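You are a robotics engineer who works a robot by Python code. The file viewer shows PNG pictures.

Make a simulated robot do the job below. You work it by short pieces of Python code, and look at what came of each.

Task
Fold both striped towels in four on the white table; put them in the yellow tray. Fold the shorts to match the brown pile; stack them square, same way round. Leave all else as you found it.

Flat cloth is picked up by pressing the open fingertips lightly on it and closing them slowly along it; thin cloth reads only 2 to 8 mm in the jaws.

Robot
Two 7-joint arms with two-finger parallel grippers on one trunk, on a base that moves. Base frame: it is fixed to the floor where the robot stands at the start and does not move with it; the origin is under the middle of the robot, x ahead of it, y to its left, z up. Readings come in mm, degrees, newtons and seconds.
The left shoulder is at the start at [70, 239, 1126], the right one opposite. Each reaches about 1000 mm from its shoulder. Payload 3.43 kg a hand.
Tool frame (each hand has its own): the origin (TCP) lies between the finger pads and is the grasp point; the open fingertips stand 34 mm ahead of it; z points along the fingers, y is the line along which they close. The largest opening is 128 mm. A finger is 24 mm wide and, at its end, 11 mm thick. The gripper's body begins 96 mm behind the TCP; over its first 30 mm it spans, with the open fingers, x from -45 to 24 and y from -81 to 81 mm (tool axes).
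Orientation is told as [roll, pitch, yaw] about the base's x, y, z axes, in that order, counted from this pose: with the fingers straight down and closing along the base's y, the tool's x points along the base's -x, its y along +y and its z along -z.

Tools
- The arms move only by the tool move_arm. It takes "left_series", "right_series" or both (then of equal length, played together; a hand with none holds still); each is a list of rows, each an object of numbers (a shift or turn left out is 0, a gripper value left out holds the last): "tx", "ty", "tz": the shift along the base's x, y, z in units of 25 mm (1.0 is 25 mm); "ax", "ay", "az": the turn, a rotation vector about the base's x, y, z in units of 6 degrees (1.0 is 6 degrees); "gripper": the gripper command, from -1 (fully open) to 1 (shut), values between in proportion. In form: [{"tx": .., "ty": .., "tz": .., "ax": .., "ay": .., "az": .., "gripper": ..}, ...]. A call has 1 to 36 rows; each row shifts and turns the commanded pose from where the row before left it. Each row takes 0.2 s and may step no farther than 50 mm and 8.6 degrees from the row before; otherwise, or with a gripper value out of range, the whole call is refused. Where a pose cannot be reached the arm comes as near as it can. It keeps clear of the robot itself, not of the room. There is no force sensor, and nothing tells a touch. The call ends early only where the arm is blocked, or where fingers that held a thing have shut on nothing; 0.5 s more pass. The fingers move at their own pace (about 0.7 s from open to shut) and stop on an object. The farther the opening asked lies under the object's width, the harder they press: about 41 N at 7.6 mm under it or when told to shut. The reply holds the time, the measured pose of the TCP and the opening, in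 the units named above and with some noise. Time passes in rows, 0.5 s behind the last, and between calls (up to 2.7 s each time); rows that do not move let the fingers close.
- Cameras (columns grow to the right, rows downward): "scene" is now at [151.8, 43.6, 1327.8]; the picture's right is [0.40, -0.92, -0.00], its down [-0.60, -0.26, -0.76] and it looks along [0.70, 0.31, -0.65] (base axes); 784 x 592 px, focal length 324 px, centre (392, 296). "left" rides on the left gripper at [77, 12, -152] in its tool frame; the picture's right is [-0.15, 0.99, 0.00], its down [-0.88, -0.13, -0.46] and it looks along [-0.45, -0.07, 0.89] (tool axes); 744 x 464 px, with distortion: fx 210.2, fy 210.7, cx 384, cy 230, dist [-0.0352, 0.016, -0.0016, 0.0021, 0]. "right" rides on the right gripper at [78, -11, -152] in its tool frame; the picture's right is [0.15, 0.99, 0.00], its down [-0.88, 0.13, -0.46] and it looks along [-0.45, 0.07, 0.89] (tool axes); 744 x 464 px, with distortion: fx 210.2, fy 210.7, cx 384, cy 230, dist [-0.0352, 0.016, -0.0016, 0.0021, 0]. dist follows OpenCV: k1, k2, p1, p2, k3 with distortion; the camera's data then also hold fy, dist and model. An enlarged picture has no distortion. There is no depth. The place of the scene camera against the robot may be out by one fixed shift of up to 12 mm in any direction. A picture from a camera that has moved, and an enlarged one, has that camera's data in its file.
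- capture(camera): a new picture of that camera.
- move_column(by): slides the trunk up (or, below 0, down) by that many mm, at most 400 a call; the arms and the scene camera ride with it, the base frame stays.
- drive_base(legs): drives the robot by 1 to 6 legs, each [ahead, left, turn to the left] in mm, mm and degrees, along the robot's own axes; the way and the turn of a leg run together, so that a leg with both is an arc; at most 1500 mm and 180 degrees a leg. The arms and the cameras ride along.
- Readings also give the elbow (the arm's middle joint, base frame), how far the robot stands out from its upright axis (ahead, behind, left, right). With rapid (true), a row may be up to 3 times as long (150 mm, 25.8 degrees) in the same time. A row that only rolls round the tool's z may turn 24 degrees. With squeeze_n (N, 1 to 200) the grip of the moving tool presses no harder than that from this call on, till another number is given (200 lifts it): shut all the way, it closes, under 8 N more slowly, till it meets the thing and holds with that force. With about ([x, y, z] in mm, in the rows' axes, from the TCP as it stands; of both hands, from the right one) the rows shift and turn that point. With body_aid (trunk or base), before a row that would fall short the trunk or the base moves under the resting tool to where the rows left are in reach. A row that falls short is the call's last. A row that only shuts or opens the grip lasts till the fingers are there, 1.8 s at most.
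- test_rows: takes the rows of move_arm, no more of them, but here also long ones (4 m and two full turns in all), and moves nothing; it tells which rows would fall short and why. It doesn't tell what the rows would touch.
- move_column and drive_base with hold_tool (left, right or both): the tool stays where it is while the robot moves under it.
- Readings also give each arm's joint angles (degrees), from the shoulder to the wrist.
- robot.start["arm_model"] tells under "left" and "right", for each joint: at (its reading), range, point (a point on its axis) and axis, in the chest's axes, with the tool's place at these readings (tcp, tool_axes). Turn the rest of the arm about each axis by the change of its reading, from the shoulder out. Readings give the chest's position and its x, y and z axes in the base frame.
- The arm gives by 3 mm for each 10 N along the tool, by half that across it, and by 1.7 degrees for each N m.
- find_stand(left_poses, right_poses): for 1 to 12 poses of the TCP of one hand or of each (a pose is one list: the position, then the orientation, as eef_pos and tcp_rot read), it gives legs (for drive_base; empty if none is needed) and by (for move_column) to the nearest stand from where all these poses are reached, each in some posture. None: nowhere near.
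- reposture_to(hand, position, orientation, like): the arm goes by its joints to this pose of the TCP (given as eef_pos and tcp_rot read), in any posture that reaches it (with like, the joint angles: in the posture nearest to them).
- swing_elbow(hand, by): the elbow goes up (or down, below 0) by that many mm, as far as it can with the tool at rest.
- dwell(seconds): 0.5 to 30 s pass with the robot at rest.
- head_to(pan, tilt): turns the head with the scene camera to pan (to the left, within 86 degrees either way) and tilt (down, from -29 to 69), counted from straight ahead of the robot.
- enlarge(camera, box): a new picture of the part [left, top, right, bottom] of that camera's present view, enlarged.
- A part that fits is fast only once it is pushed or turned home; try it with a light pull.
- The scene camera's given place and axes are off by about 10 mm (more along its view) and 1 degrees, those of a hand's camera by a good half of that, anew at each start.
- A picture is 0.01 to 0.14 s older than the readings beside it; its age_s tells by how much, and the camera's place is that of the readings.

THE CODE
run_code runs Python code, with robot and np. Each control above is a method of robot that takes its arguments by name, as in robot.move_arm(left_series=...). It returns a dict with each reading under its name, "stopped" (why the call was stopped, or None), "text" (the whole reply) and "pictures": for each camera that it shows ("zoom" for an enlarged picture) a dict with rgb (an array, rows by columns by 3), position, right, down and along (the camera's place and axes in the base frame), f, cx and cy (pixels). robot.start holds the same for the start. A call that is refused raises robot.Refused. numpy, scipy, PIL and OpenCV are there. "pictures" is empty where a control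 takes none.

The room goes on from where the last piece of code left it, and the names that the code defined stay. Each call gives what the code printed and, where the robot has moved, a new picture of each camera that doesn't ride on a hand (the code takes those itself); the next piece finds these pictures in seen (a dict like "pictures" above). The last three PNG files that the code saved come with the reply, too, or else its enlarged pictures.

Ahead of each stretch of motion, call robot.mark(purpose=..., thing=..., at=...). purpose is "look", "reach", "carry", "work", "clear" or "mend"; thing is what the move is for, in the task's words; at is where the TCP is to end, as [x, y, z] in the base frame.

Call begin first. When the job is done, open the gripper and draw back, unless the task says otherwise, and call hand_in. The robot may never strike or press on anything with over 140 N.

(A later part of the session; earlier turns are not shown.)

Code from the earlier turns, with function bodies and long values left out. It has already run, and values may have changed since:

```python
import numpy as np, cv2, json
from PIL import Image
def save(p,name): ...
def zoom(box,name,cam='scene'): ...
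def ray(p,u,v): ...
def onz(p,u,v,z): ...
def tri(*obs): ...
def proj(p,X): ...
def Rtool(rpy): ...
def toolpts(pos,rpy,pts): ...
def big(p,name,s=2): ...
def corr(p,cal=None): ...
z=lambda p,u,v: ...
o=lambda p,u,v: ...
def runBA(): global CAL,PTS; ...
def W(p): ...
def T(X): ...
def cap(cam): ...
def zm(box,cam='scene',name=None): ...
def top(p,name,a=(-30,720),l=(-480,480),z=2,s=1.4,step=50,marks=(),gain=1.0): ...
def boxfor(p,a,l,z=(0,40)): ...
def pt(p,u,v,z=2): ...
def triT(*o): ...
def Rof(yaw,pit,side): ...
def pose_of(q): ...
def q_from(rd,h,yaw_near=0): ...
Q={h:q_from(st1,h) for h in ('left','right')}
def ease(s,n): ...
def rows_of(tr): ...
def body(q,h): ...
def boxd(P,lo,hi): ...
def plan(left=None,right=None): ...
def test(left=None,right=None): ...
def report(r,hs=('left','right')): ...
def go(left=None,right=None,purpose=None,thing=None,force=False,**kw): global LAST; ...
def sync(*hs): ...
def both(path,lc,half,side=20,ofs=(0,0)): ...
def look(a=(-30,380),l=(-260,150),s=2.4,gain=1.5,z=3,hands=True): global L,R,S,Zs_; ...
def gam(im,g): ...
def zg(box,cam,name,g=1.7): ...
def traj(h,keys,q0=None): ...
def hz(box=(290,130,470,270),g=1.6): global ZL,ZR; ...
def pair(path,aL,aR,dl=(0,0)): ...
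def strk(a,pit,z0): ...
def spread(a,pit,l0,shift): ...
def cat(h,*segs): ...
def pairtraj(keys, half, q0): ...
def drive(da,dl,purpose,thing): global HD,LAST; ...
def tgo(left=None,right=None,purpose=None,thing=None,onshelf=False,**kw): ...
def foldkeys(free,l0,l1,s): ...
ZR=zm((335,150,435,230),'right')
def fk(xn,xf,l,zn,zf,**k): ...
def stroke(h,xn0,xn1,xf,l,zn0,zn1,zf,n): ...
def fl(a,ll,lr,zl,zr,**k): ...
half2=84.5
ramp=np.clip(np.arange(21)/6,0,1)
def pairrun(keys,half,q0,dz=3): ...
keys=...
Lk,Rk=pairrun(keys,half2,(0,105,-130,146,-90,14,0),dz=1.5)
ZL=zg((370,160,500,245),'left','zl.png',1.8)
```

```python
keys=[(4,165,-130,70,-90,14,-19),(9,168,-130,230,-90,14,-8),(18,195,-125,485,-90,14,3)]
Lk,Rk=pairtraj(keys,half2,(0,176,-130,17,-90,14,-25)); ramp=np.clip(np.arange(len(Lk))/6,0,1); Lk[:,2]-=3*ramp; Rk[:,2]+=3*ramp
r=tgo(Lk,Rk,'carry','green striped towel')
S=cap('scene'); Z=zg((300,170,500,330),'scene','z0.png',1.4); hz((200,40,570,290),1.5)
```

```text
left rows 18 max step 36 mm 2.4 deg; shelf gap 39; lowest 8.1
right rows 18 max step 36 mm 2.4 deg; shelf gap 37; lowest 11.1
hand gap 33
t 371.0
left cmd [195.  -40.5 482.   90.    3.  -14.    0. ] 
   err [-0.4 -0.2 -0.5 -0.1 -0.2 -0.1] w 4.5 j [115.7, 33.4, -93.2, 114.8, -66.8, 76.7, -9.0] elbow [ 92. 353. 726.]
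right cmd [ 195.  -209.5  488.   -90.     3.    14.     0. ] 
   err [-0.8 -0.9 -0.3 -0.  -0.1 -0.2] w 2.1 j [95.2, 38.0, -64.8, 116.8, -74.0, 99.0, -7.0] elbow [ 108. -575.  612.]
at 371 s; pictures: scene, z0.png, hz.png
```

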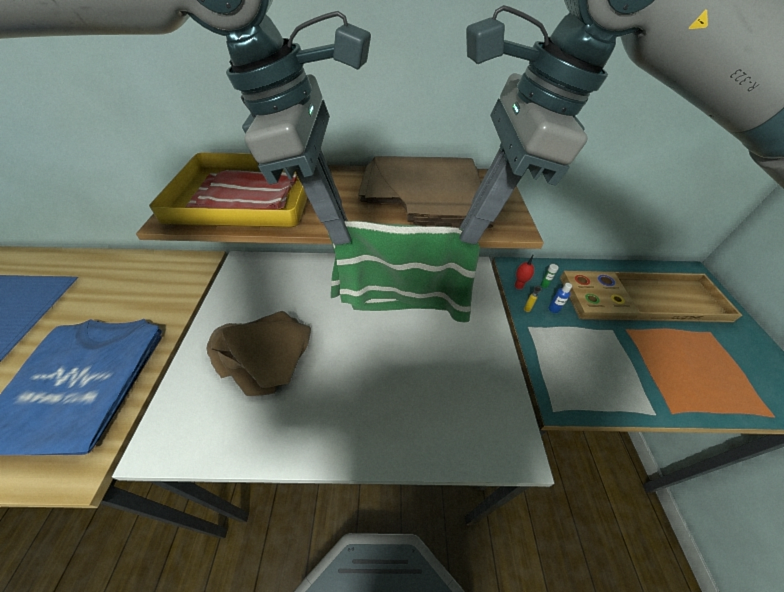

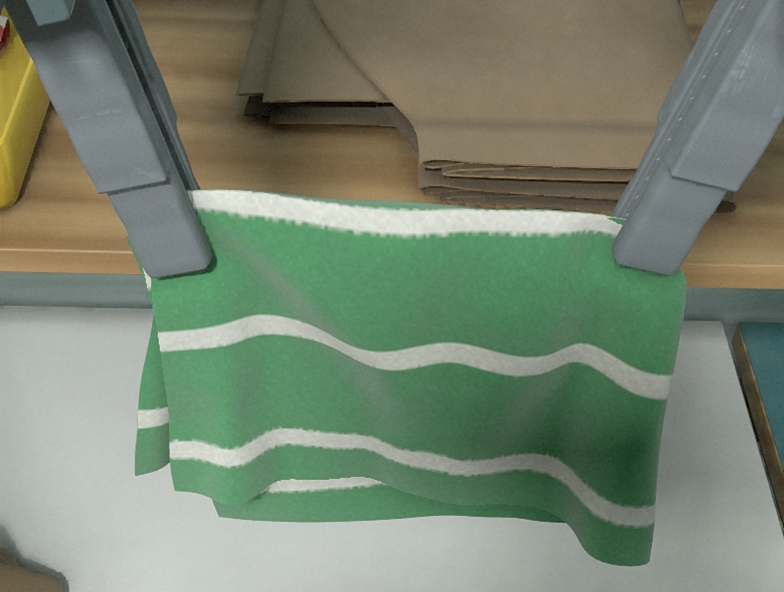

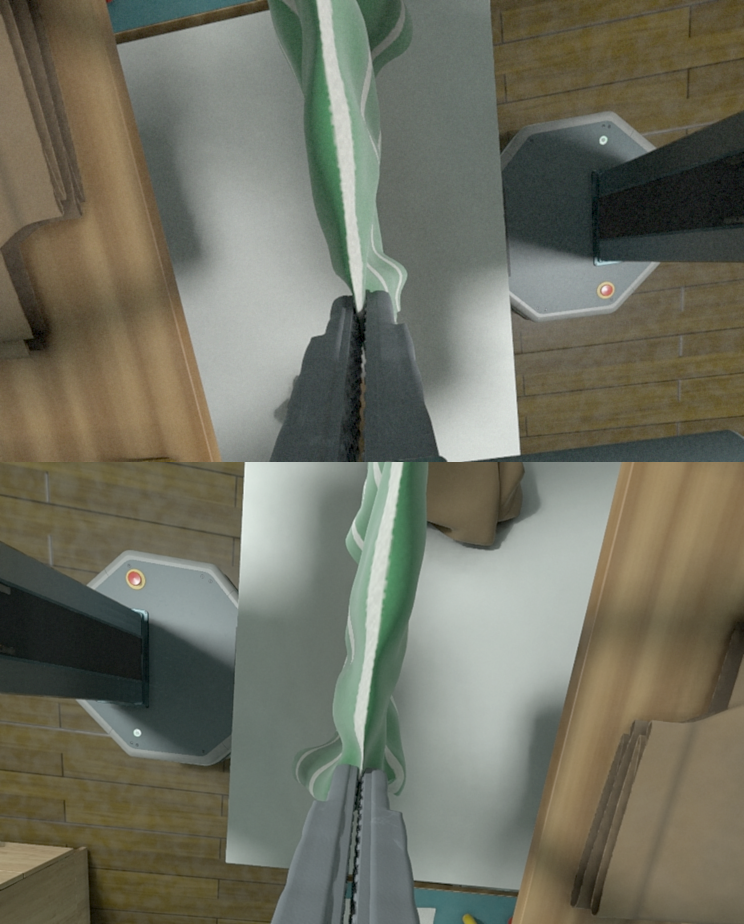

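```python
r=drive(172,240,'carry','green striped towel')
c=(Q['left']+Q['right'])/2
keys=[(4,402,200,480,-90,14,3),(8,465,243,464,-90,14,0),(12,520,249,428,-90,14,-2),(16,568,249,386,-90,14,-5),(20,604,249,363,-90,14,-7)]
Lk,Rk=pairtraj(keys,half2,(0,c[0],c[1],485,-90,14,3)); n=len(Lk); ramp=np.clip(np.arange(n)/6,0,1); fade=np.clip((n-1-np.arange(n))/8,0,1)
Lk[:,2]-=3*ramp*fade; Rk[:,2]+=3*ramp*fade; Lk[:,0]-=4*(1-fade); Rk[:,0]+=3*(1-fade)
r=tgo(Lk,Rk,'carry','green striped towel',onshelf=712)
S=cap('scene'); Z=zg((230,160,420,300),'scene','z0.png',1.4); top(Z,'z1.png',a=(410,700),l=(90,420),z=345,s=3,gain=1.3); hz((200,40,570,290),1.5)
```

```text
None base [-143.  145. -760.] 12.9 {'left': array([368.8, 199.8, 481.1,  89.9,   2.7, -14.1,   0. ]), 'right': array([368.4,  30.1, 487.1, -90. ,   2.8,  13.8,   0. ])} 4.5 2.1
left rows 20 max step 26 mm 1.0 deg; shelf gap 33; lowest 358.8
right rows 20 max step 26 mm 1.0 deg; shelf gap 33; lowest 358.8
hand gap 37
 every row is in reach
Traceback (most recent call last):
  File "code122", line 6, in <module>
    r=tgo(Lk,Rk,'carry','green striped towel',onshelf=712)
  File "code80", line 8, in tgo
    if 'every row is in reach' not in t_ or not ok: print(buf.getvalue(),t_); raise Exception('not run')
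                                                                              ^^^^^^^^^^^^^^^^^^^^^^^^^^
Exception: not run
at 374 s; pictures: scene
```

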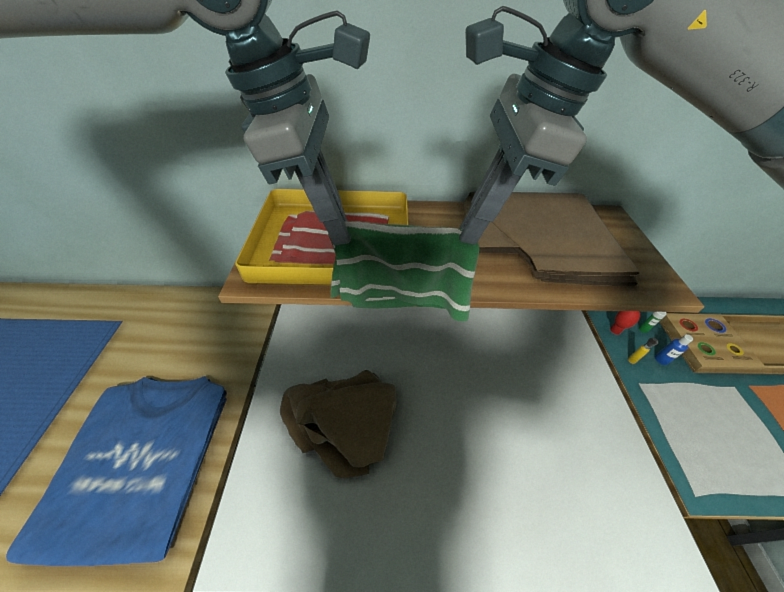

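```python
keys=[(5,392,222,482,-90,14,3),(9,455,248,466,-90,14,1),(13,516,249,430,-90,14,-1),(17,566,249,387,-90,14,-3),(21,604,249,363,-90,14,-4)]
Lk,Rk=pairtraj(keys,half2,(0,c[0],c[1],484,-90,14,3)); n=len(Lk); ramp=np.clip(np.arange(n)/6,0,1); fade=np.clip((n-1-np.arange(n))/8,0,1)
Lk[:,2]-=3*ramp*fade; Rk[:,2]+=3*ramp*fade; Lk[:,0]-=4*(1-fade); Rk[:,0]+=3*(1-fade)
print([max(body(q,h)[:,0].max() for q in t) for h,t in (('left',Lk),('right',Rk))])
r=tgo(Lk,Rk,'carry','green striped towel',onshelf=712)
S=cap('scene'); Z=zg((230,160,420,300),'scene','z0.png',1.4); top(Z,'z1.png',a=(410,700),l=(90,420),z=345,s=3,gain=1.3); hz((200,40,570,290),1.5)
```

```text
[np.float64(698.7413485784012), np.float64(705.7413485784011)]
left rows 21 max step 29 mm 0.7 deg; shelf gap 33; lowest 359.3
right rows 21 max step 29 mm 0.7 deg; shelf gap 33; lowest 359.3
hand gap 37
t 380.7
left cmd [600.  333.5 363.   90.   -4.  -14.    0. ] 
   err [ 0.3 -1.3 -0.4  0.2  0.  -0.1] w 4.5 j [98.1, 28.7, -96.0, 63.4, -69.0, 86.4, -55.7] elbow [316. 560. 616.]
right cmd [607.  164.5 363.  -90.   -4.   14.    0. ] 
   err [ 0.1 -1.2 -0.1 -0.1  0.2 -0.2] w 2.1 j [89.5, 6.2, -75.1, 51.5, -87.4, 93.8, -44.0] elbow [ 358. -111.  568.]
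at 381 s; pictures: scene, z0.png, z1.png, hz.png
```

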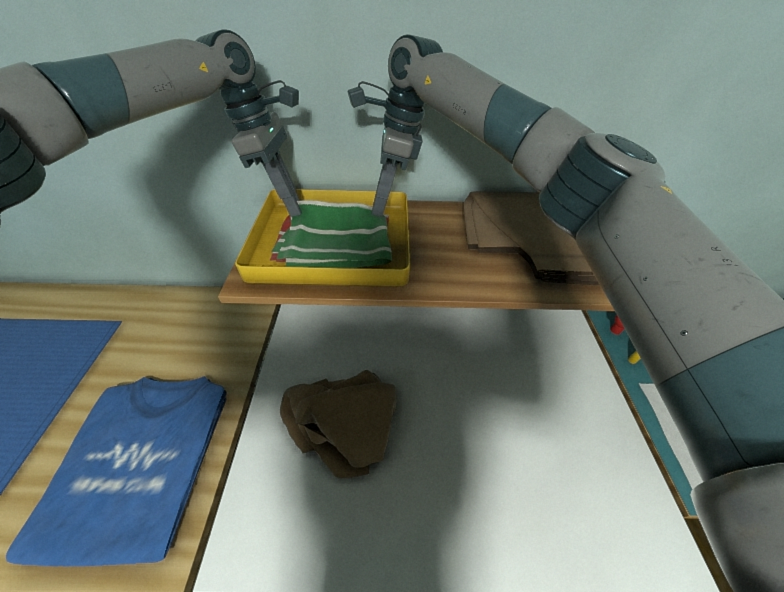

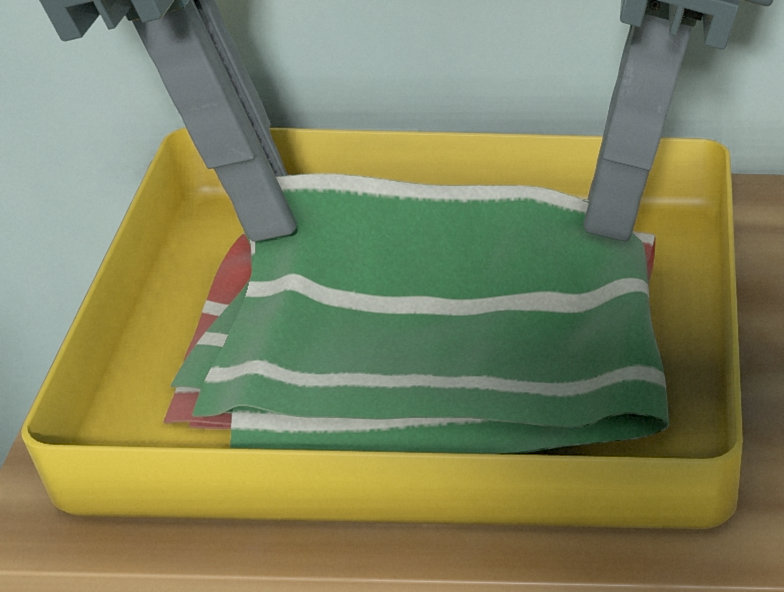

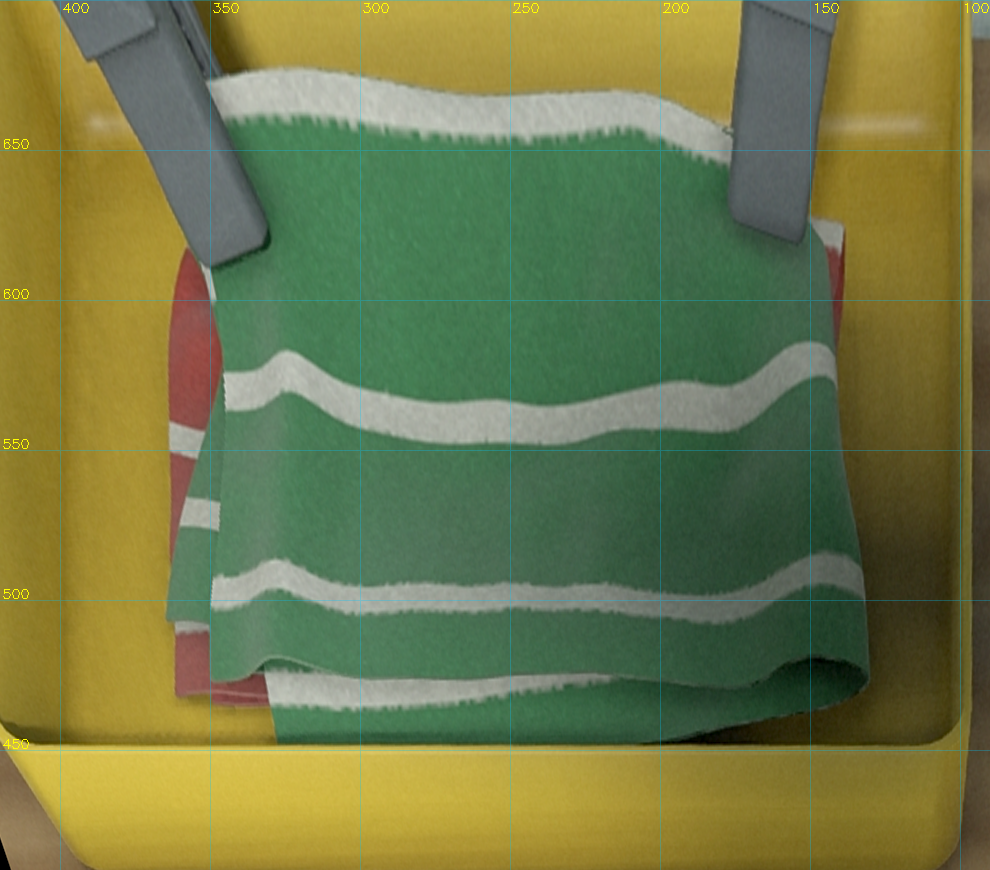

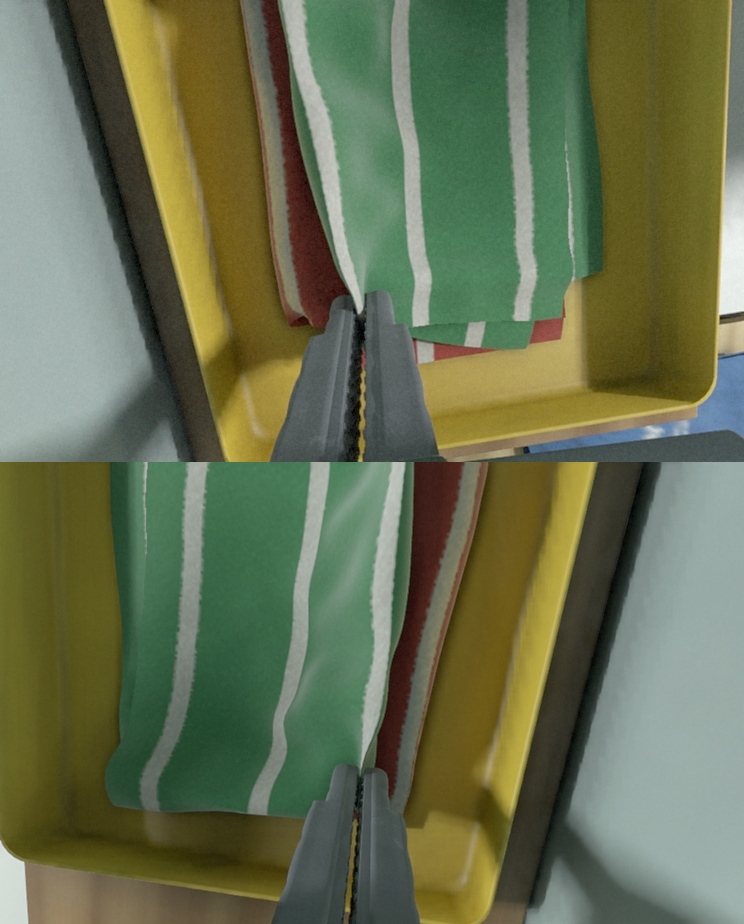

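```python
def rel(a0,l,dl):
    return [(3,dict(p=[a0,l,355],pit=-3,w=0)),(4,dict(p=[a0+5,l,355],w=14,pit=-2)),(6,dict(p=[a0+14,l,356],w=26,pit=0)),(10,dict(p=[a0+32,l,361],w=26,pit=5)),(12,dict(p=[a0+31,l+dl*0.2,380],pit=6)),(17,dict(p=[560,l+dl,450],pit=8,w=38))]
Lk=rel(606,333.5,12); Rk=rel(610,164.5,-50)
print([max(body(q,h)[:,0].max() for q in traj(h,t)) for h,t in (('left',Lk),('right',Rk))])
r=tgo(Lk,Rk,'clear','green striped towel',onshelf=713)
S=cap('scene'); Z=zg((230,160,420,300),'scene','z0.png',1.4); top(Z,'z1.png',a=(410,700),l=(90,420),z=345,s=3,gain=1.3); hz((220,20,550,260),1.4)
```

```text
[np.float64(712.1363814316034), np.float64(716.1363814316034)]
left rows 17 max step 30 mm 1.4 deg; shelf gap 25; lowest 351.5
right rows 17 max step 32 mm 1.4 deg; shelf gap 25; lowest 351.5
hand gap 36
 every row is in reach
Traceback (most recent call last):
  File "code124", line 5, in <module>
    r=tgo(Lk,Rk,'clear','green striped towel',onshelf=713)
  File "code80", line 8, in tgo
    if 'every row is in reach' not in t_ or not ok: print(buf.getvalue(),t_); raise Exception('not run')
                                                                              ^^^^^^^^^^^^^^^^^^^^^^^^^^
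Exception: not run
at 381 s; pictures: scene
```

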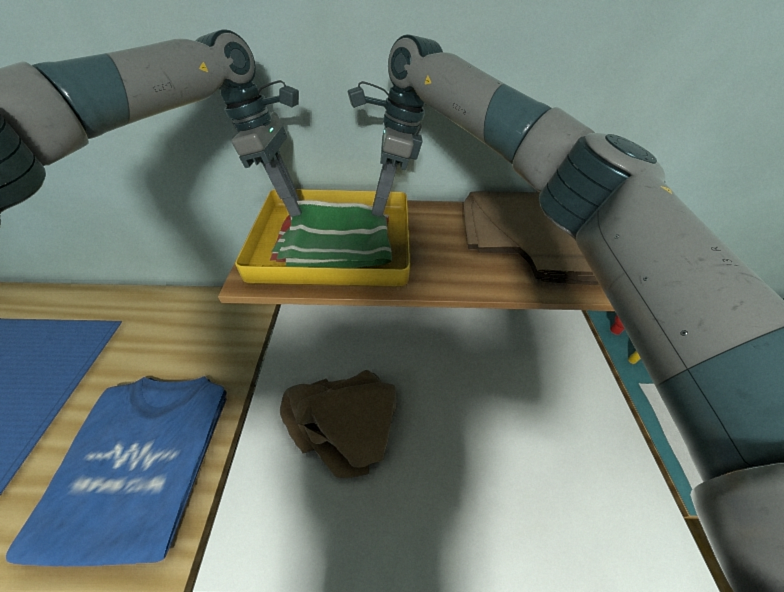

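```python
def rel(a0,l,dl):
    return [(3,dict(p=[a0,l,355],pit=-3,w=0)),(4,dict(p=[a0+5,l,355],w=14,pit=-1)),(6,dict(p=[a0+14,l,356],w=26,pit=2)),(10,dict(p=[a0+32,l,361],w=26,pit=8)),(12,dict(p=[a0+31,l+dl*0.2,380],pit=8)),(17,dict(p=[560,l+dl,450],pit=8,w=38))]
Lk=rel(606,333.5,12); Rk=rel(609,164.5,-50)
print([max(body(q,h)[:,0].max() for q in traj(h,t)) for h,t in (('left',Lk),('right',Rk))])
r=tgo(Lk,Rk,'clear','green striped towel',onshelf=712)
S=cap('scene'); Z=zg((230,160,420,300),'scene','z0.png',1.4); top(Z,'z1.png',a=(410,700),l=(90,420),z=345,s=3,gain=1.3); hz((220,20,550,260),1.4)
```

```text
[np.float64(705.0267066967698), np.float64(708.0267066967697)]
left rows 17 max step 30 mm 2.0 deg; shelf gap 26; lowest 351.5
right rows 17 max step 32 mm 2.0 deg; shelf gap 26; lowest 351.5
hand gap 35
t 385.6
left cmd [560.  345.5 450.   90.    8.  -14.   38. ] 
   err [ 0.4 -1.1 -0.3 -0.   0.3  0.1] w 38.8 j [108.1, 39.3, -96.5, 86.4, -73.2, 80.0, -43.3] elbow [262. 630. 670.]
right cmd [560.  114.5 450.  -90.    8.   14.   38. ] 
   err [ 0.4 -1.6  0.  -0.  -0.1  0. ] w 38.1 j [94.3, 21.0, -73.2, 82.1, -89.1, 92.3, -28.0] elbow [ 338. -220.  604.]
at 386 s; pictures: scene, z0.png, z1.png, hz.png
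```

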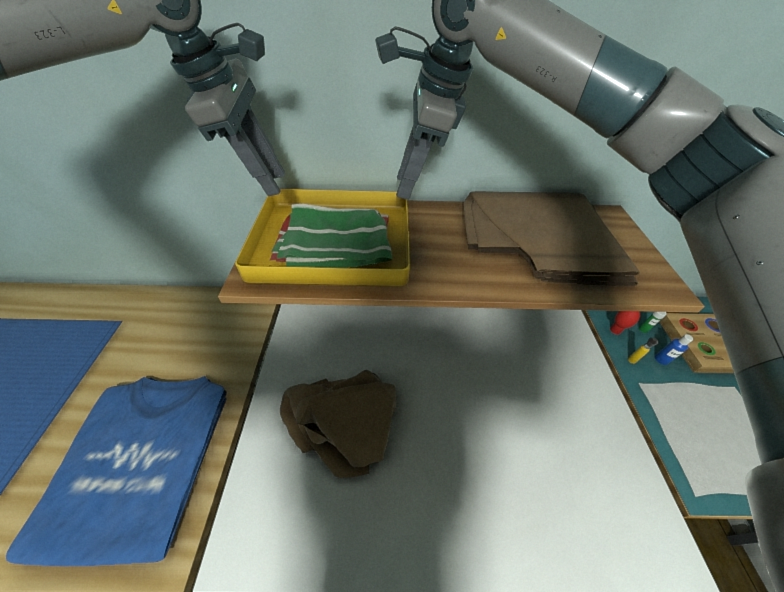

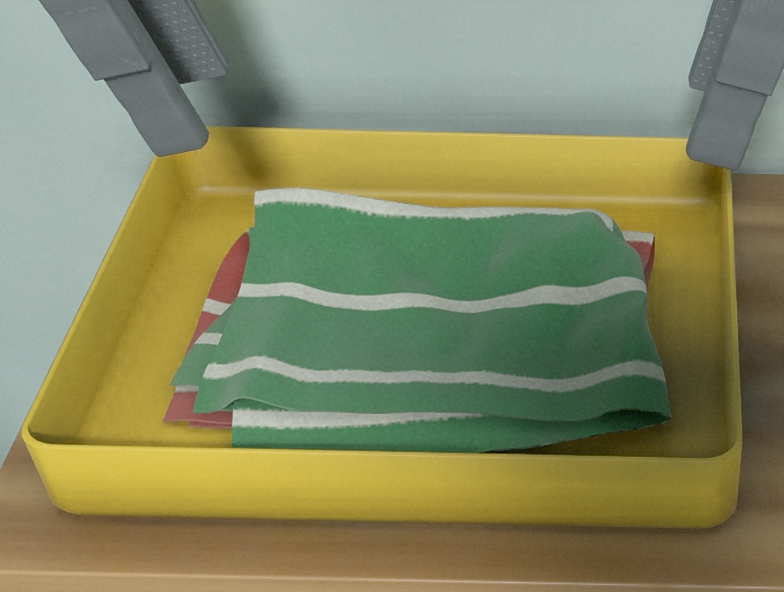

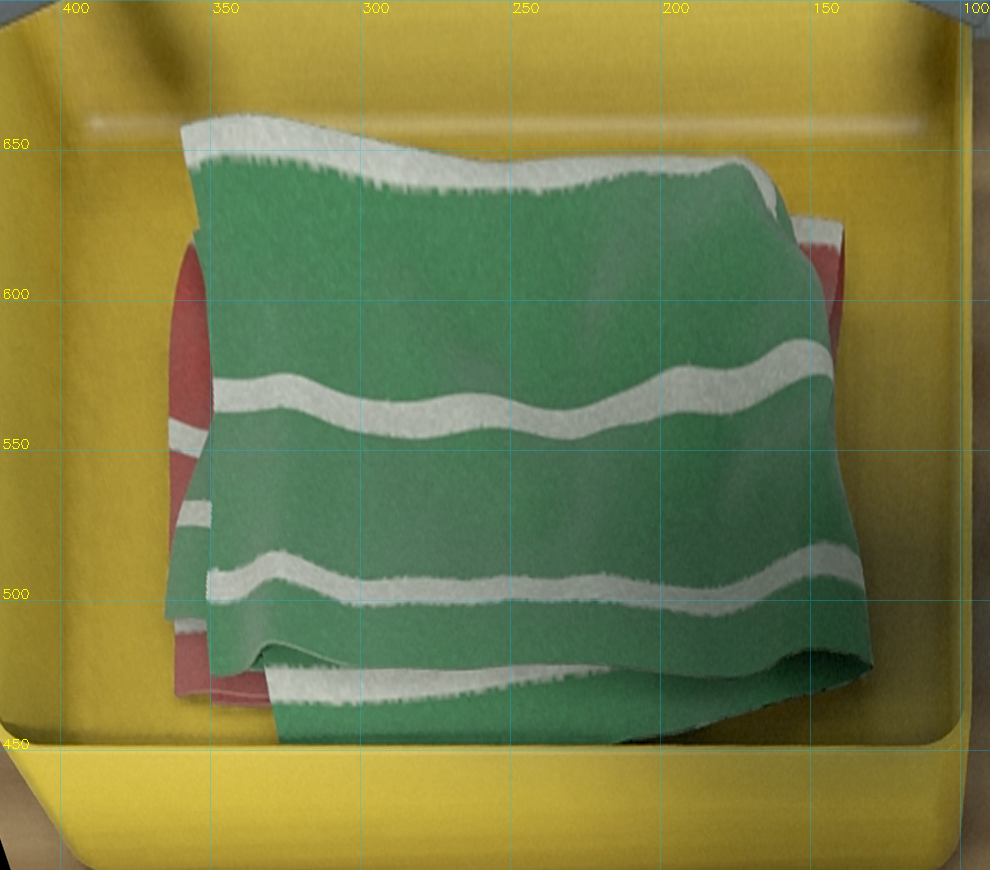

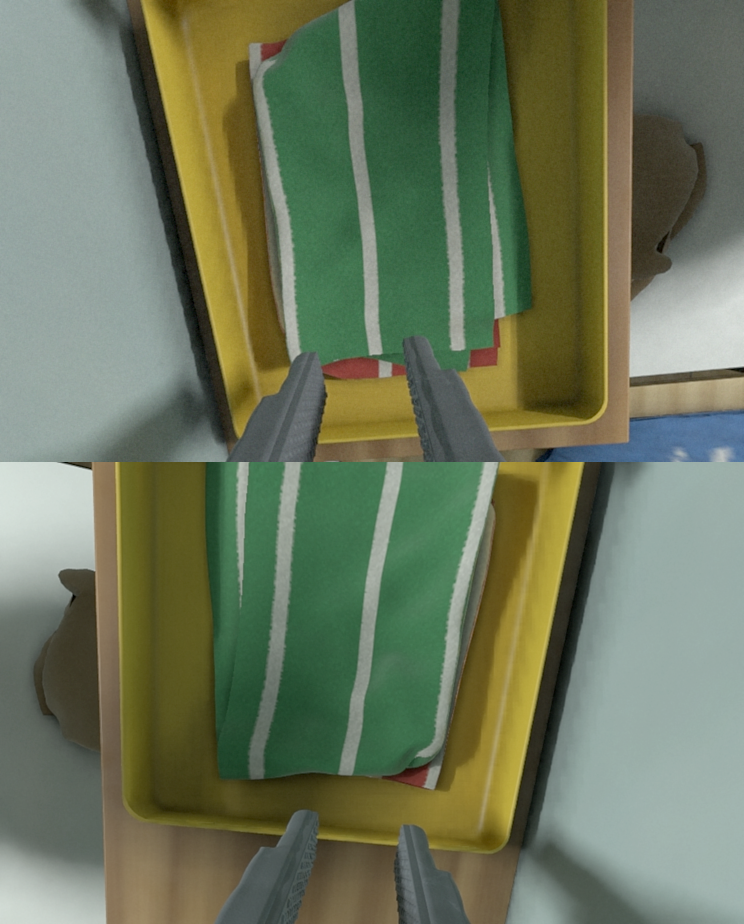

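```python
print('L1',triT((ZL,493,346),(Z,195,413)),'L4',triT((ZL,467,371),(Z,172,386)),'L2',pt(ZL,532,311,333),'crestL',triT((ZL,291,362),(Z,255,192)))
print('right corner',triT((ZR,220,777-462),(Z,671,419)))
top(ZL,'z1.png',a=(410,700),l=(90,420),z=342,s=3,gain=1.3)
Zs5=zg((268,360,412,490),'scene','zs.png',2.0)
Zp5=zg((450,175,660,300),'scene','zp.png',1.5)
```

```text
L1 (array([488.3, 355.7, 332.5]), [0.6, 0.6]) L4 (array([508.1, 372.1, 331.9]), [0.9, 0.9]) L2 [460.3 334.8 333. ] crestL (array([632.2, 349.6, 361.5]), [1.6, 1.6])
right corner (array([476.6, 130.1, 345.6]), [1.2, 1.2])
at 386 s; pictures: z1.png, zs.png, zp.png
```

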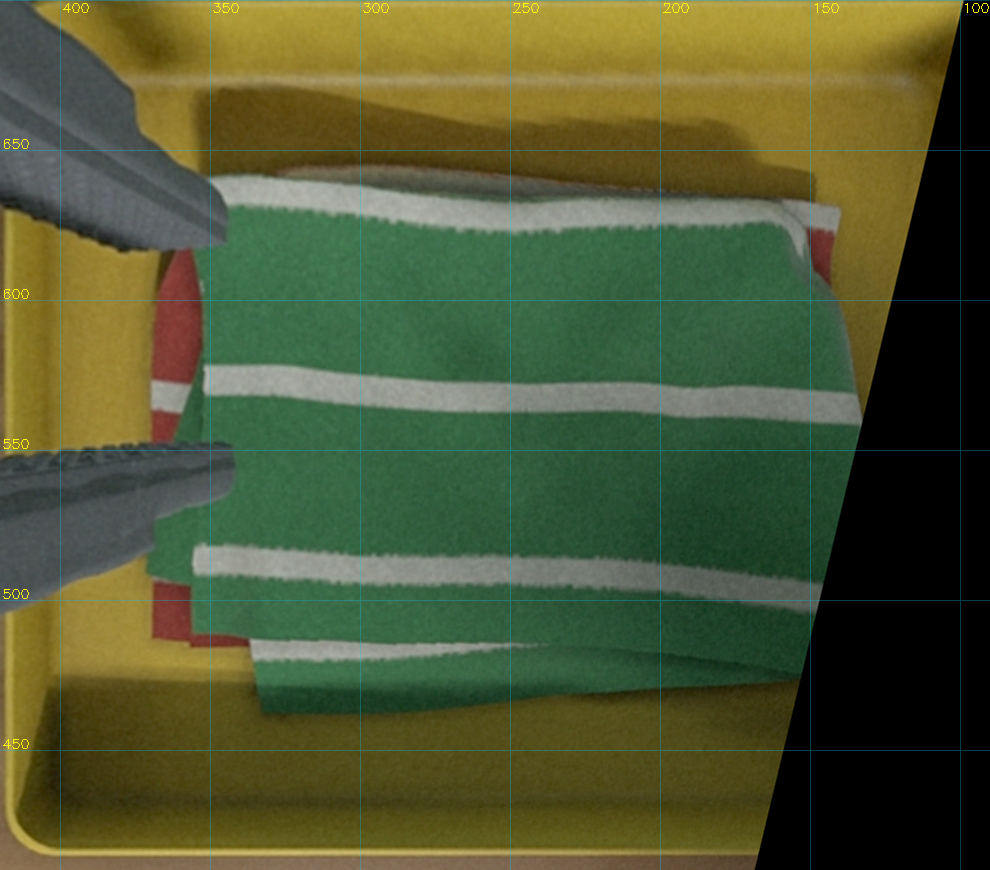

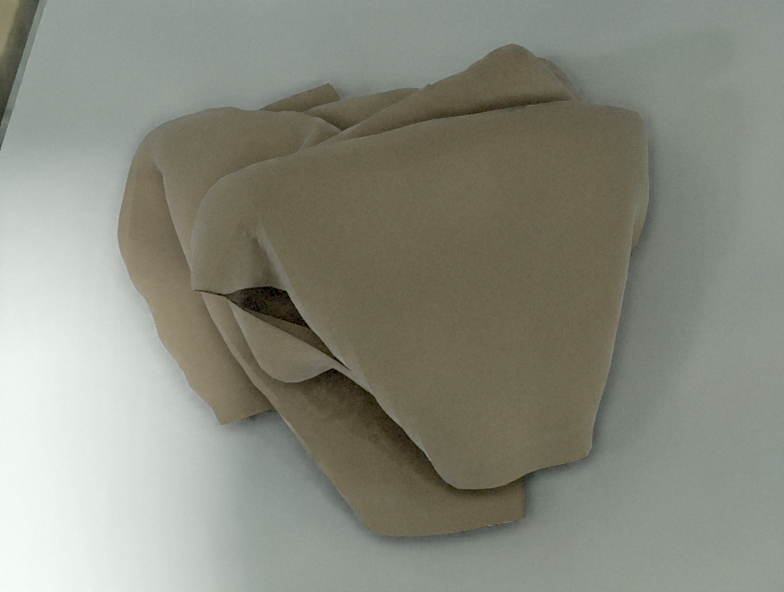

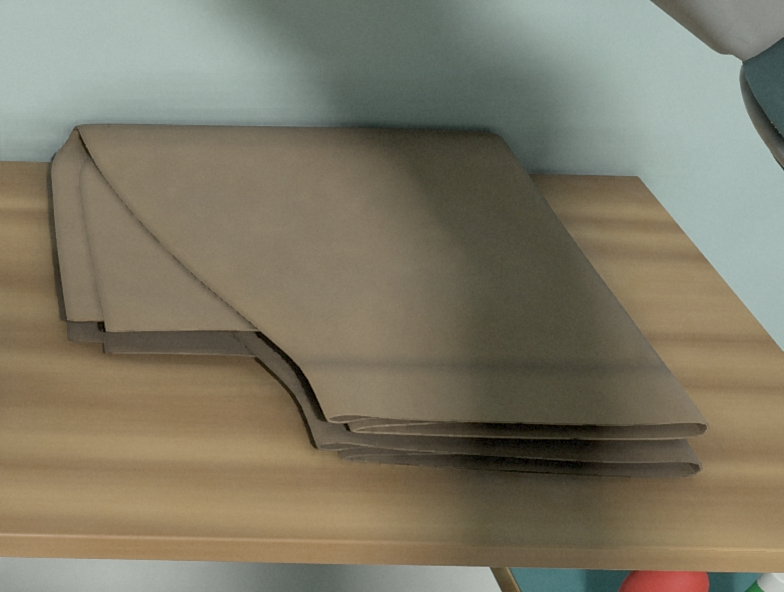

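```python
Lk=[(5,dict(p=[474,326,395],w=0)),(9,dict(p=[458,318,342],pit=-3,side=0)),(12,dict(p=[458,318,329.5]))]
r=tgo(Lk,None,'mend','green striped towel',onshelf=712)
ZL=zm((290,130,470,260),'left'); Image.fromarray(gam(ZL['rgb'],1.4)).save('hz.png'); top(ZL,'z1.png',a=(420,560),l=(240,390),z=332,s=5,step=10,gain=1.3)
```

```text
left rows 12 max step 26 mm 2.4 deg; shelf gap 3; lowest 328.9
hand gap 56
t 388.3
left cmd [458.  318.  329.5  90.   -3.    0.    0. ] 
   err [ 0.4 -1.8  1.2  0.1  0.1  0.1] w 0.0 j [104.0, 34.6, -104.4, 100.6, -77.4, 83.1, -26.5] elbow [289. 600. 646.]
at 388 s; pictures: scene, hz.png, z1.png
```

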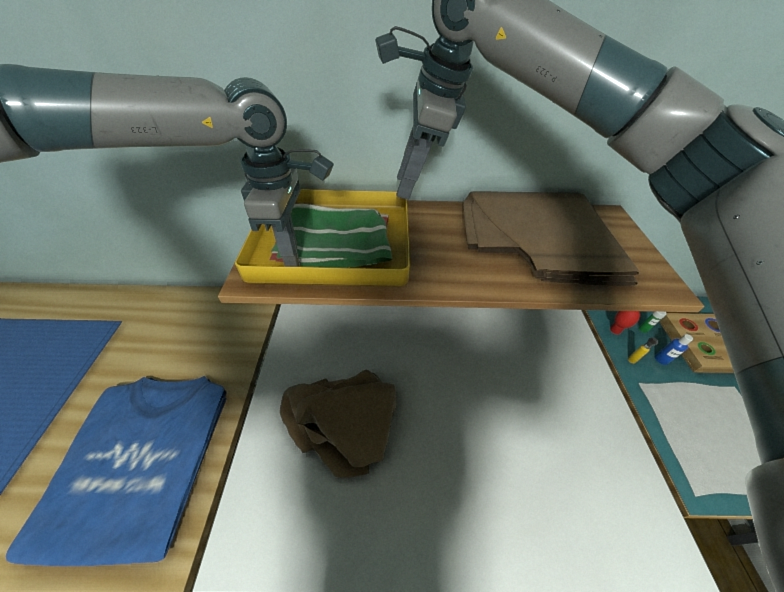

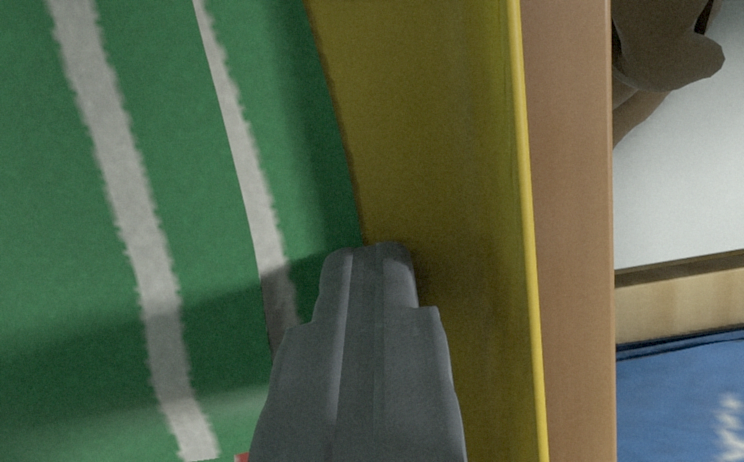

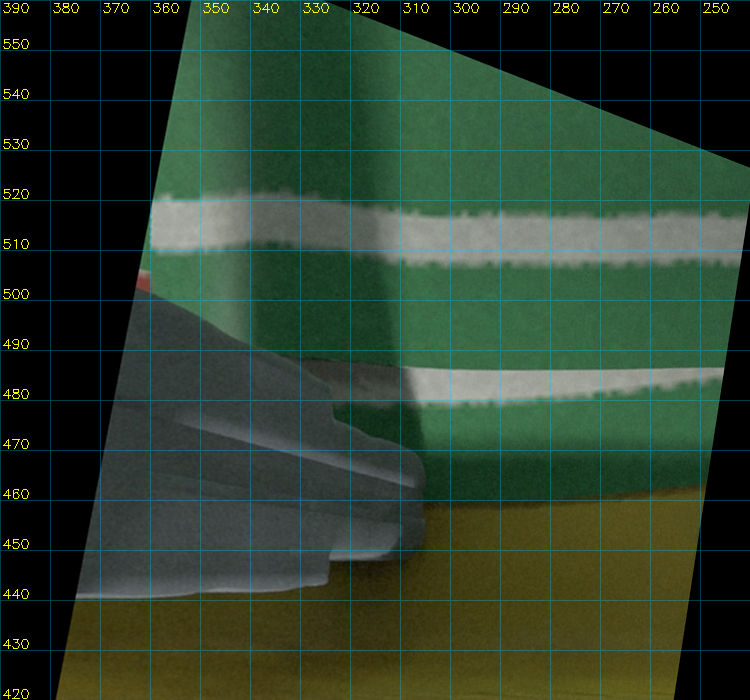

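```python
Lk=[(6,dict(p=[472,320,329.5]))]
r=tgo(Lk,None,'mend','green striped towel',onshelf=712)
ZL=zm((270,90,470,260),'left'); Image.fromarray(gam(ZL['rgb'],1.4)).save('hz.png'); top(ZL,'z1.png',a=(420,560),l=(200,390),z=332,s=5,step=10,gain=1.3)
Z=zg((240,195,400,290),'scene','z0.png',1.4)
```

```text
left rows 6 max step 3 mm 0.0 deg; shelf gap 3; lowest 328.9
hand gap 79
t 389.7
left cmd [472.  320.  329.5  90.   -3.    0.    0. ] 
   err [-0.4 -1.8  1.2  0.1 -0.   0.1] w 0.0 j [103.6, 33.9, -104.2, 97.7, -77.3, 83.5, -28.6] elbow [292. 595. 644.]
at 390 s; pictures: scene, hz.png, z1.png, z0.png
```

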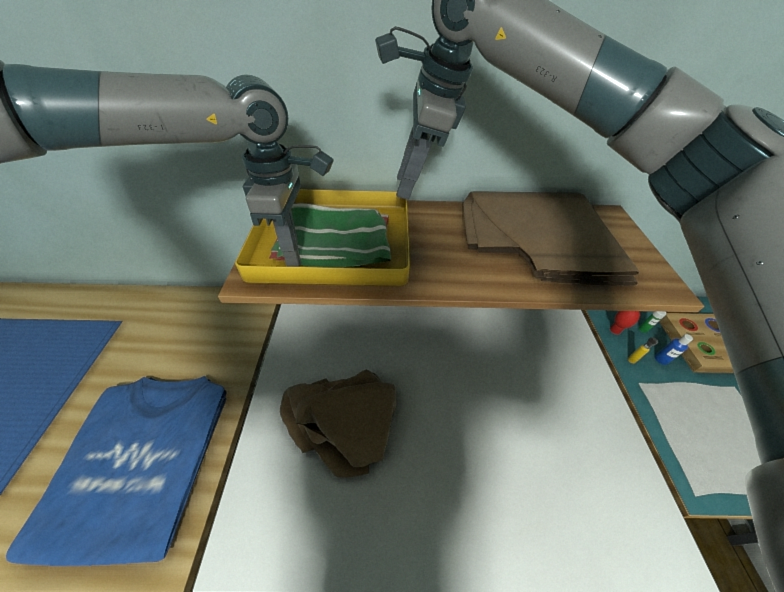

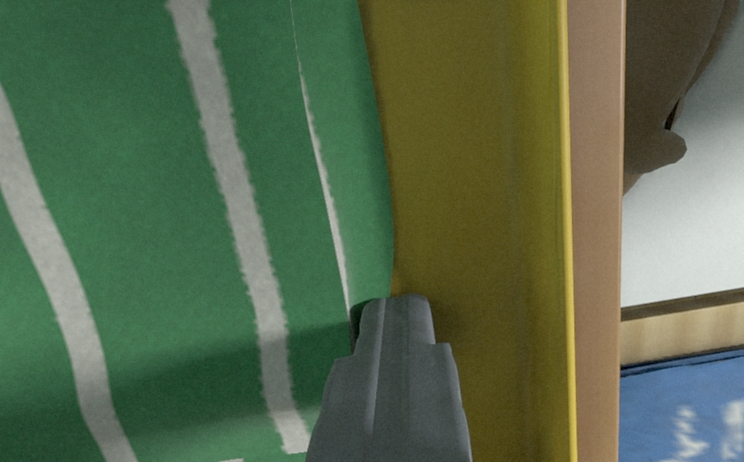

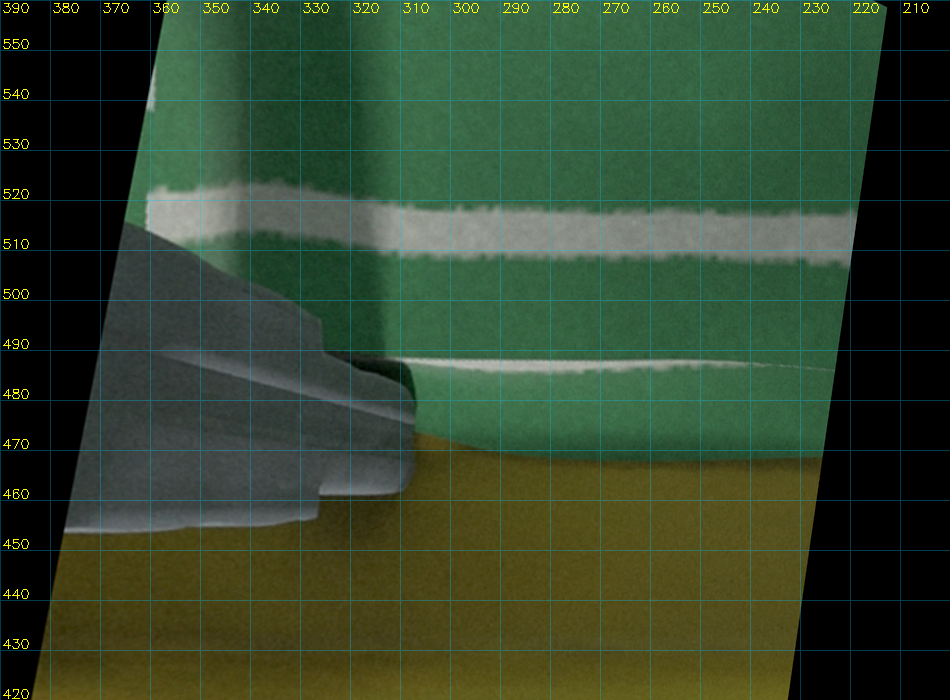

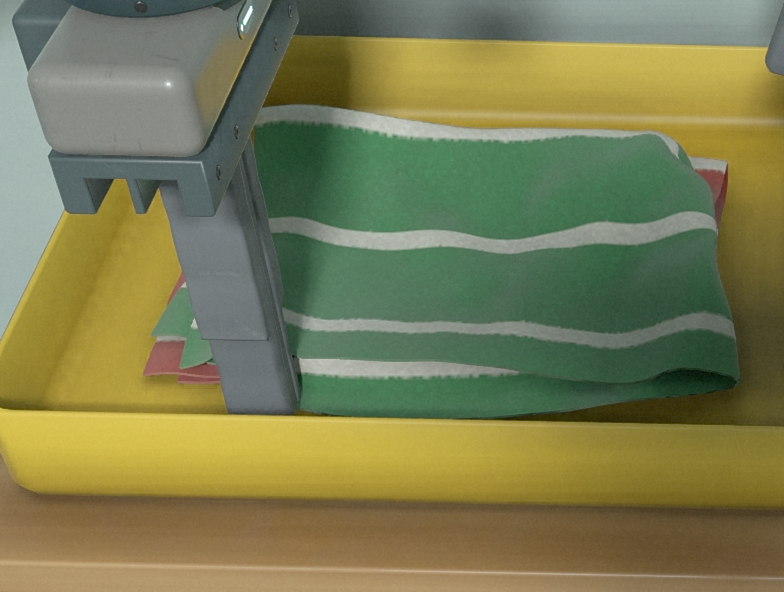

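```python
Lk=[(2,dict(p=[476,321,332.3])),(6,dict(p=[486,324,333.3])),(7,dict(p=[486,324,336])),(11,dict(p=[470,330,395],w=38))]
Lk[2][1]['w']=0
r=tgo(Lk,None,'mend','green striped towel',onshelf=712)
ZL=zm((250,60,470,260),'left'); Image.fromarray(gam(ZL['rgb'],1.4)).save('hz.png'); top(ZL,'z1.png',a=(440,660),l=(120,390),z=334,s=3.5,step=10,gain=1.3)
Z=zg((240,195,400,290),'scene','z0.png',1.4)
```

```text
left rows 11 max step 23 mm 0.0 deg; shelf gap 3; lowest 328.9
hand gap 42
t 393.1
left cmd [470. 330. 395.  90.  -3.   0.  38.] 
   err [-0.1 -1.5 -0.4  0.1  0.  -0. ] w 38.1 j [108.5, 34.9, -102.0, 96.6, -72.8, 88.6, -30.4] elbow [280. 602. 676.]
at 393 s; pictures: scene, hz.png, z1.png, z0.png
```

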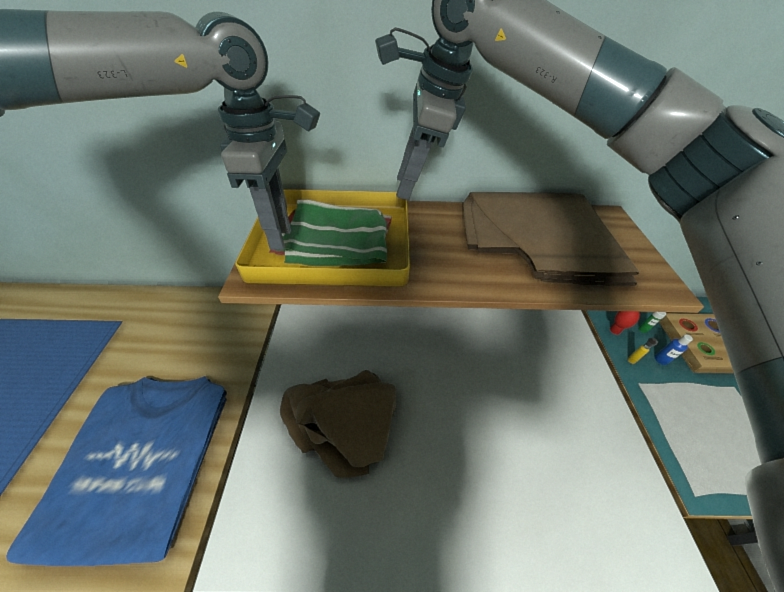

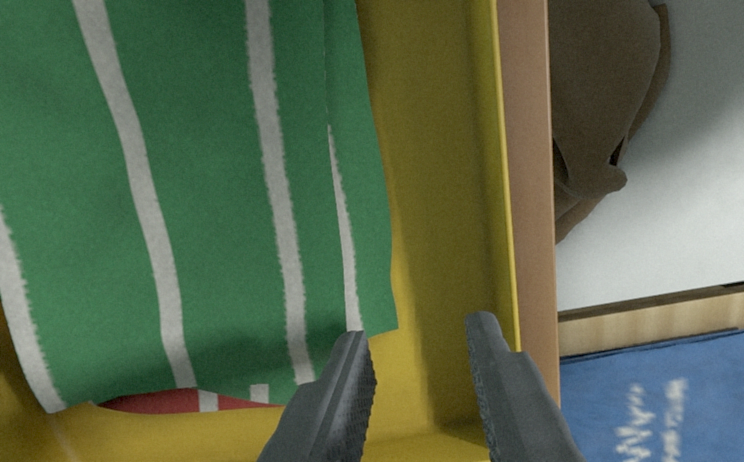

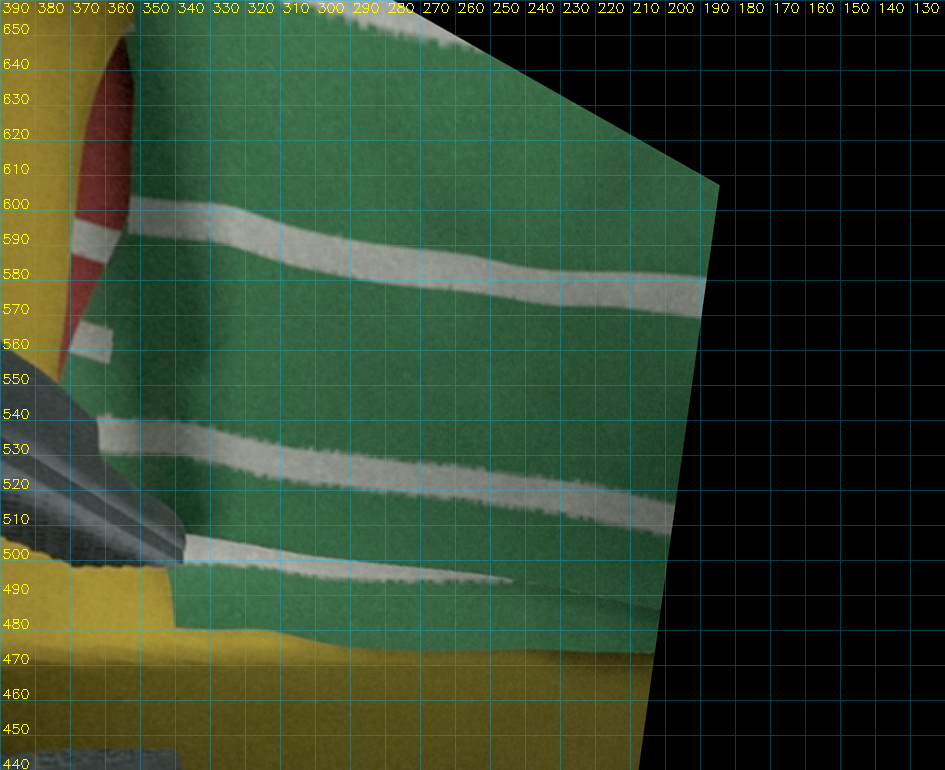

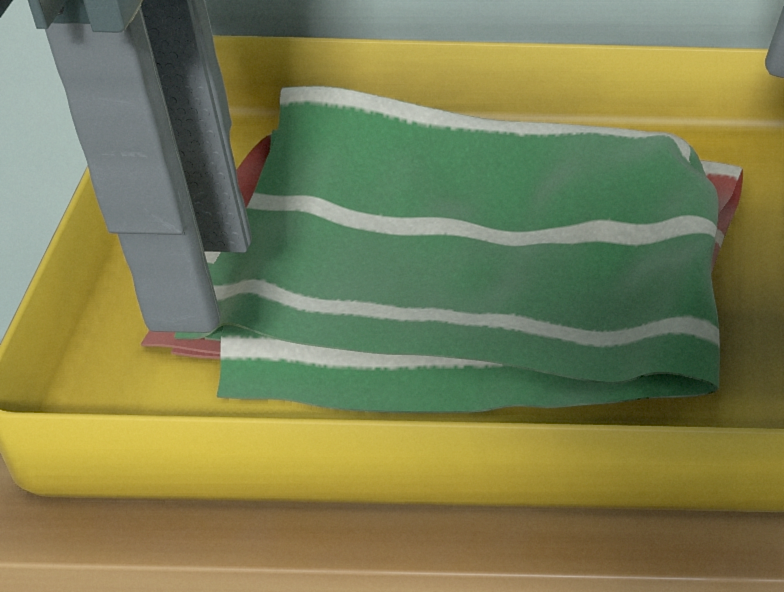

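```python
r=drive(-176,-70,'reach','shorts')
S=cap('scene'); Zs6=zm(boxfor(S,(150,480),(80,430),(0,70))); Image.fromarray(gam(Zs6['rgb'],1.6)).save('zs.png')
L=cap('left'); R=cap('right'); Image.fromarray(gam(np.vstack([L['rgb'],R['rgb']]),1.3)).save('h.png')
ZR6=zm(boxfor(R,(170,460),(100,410),(0,70)),'right'); Image.fromarray(gam(ZR6['rgb'],1.8)).save('zr.png')
```

```text
None base [-319.   75. -760.] 12.7 {'left': array([293.5, 259.9, 394.7,  90.1,  -3.1,  -0. ,  38. ]), 'right': array([384.4,  43.8, 449.8, -90. ,   7.9,  14. ,  38. ])} 38.1 38.1
at 396 s; pictures: scene, zs.png, h.png, zr.png
```

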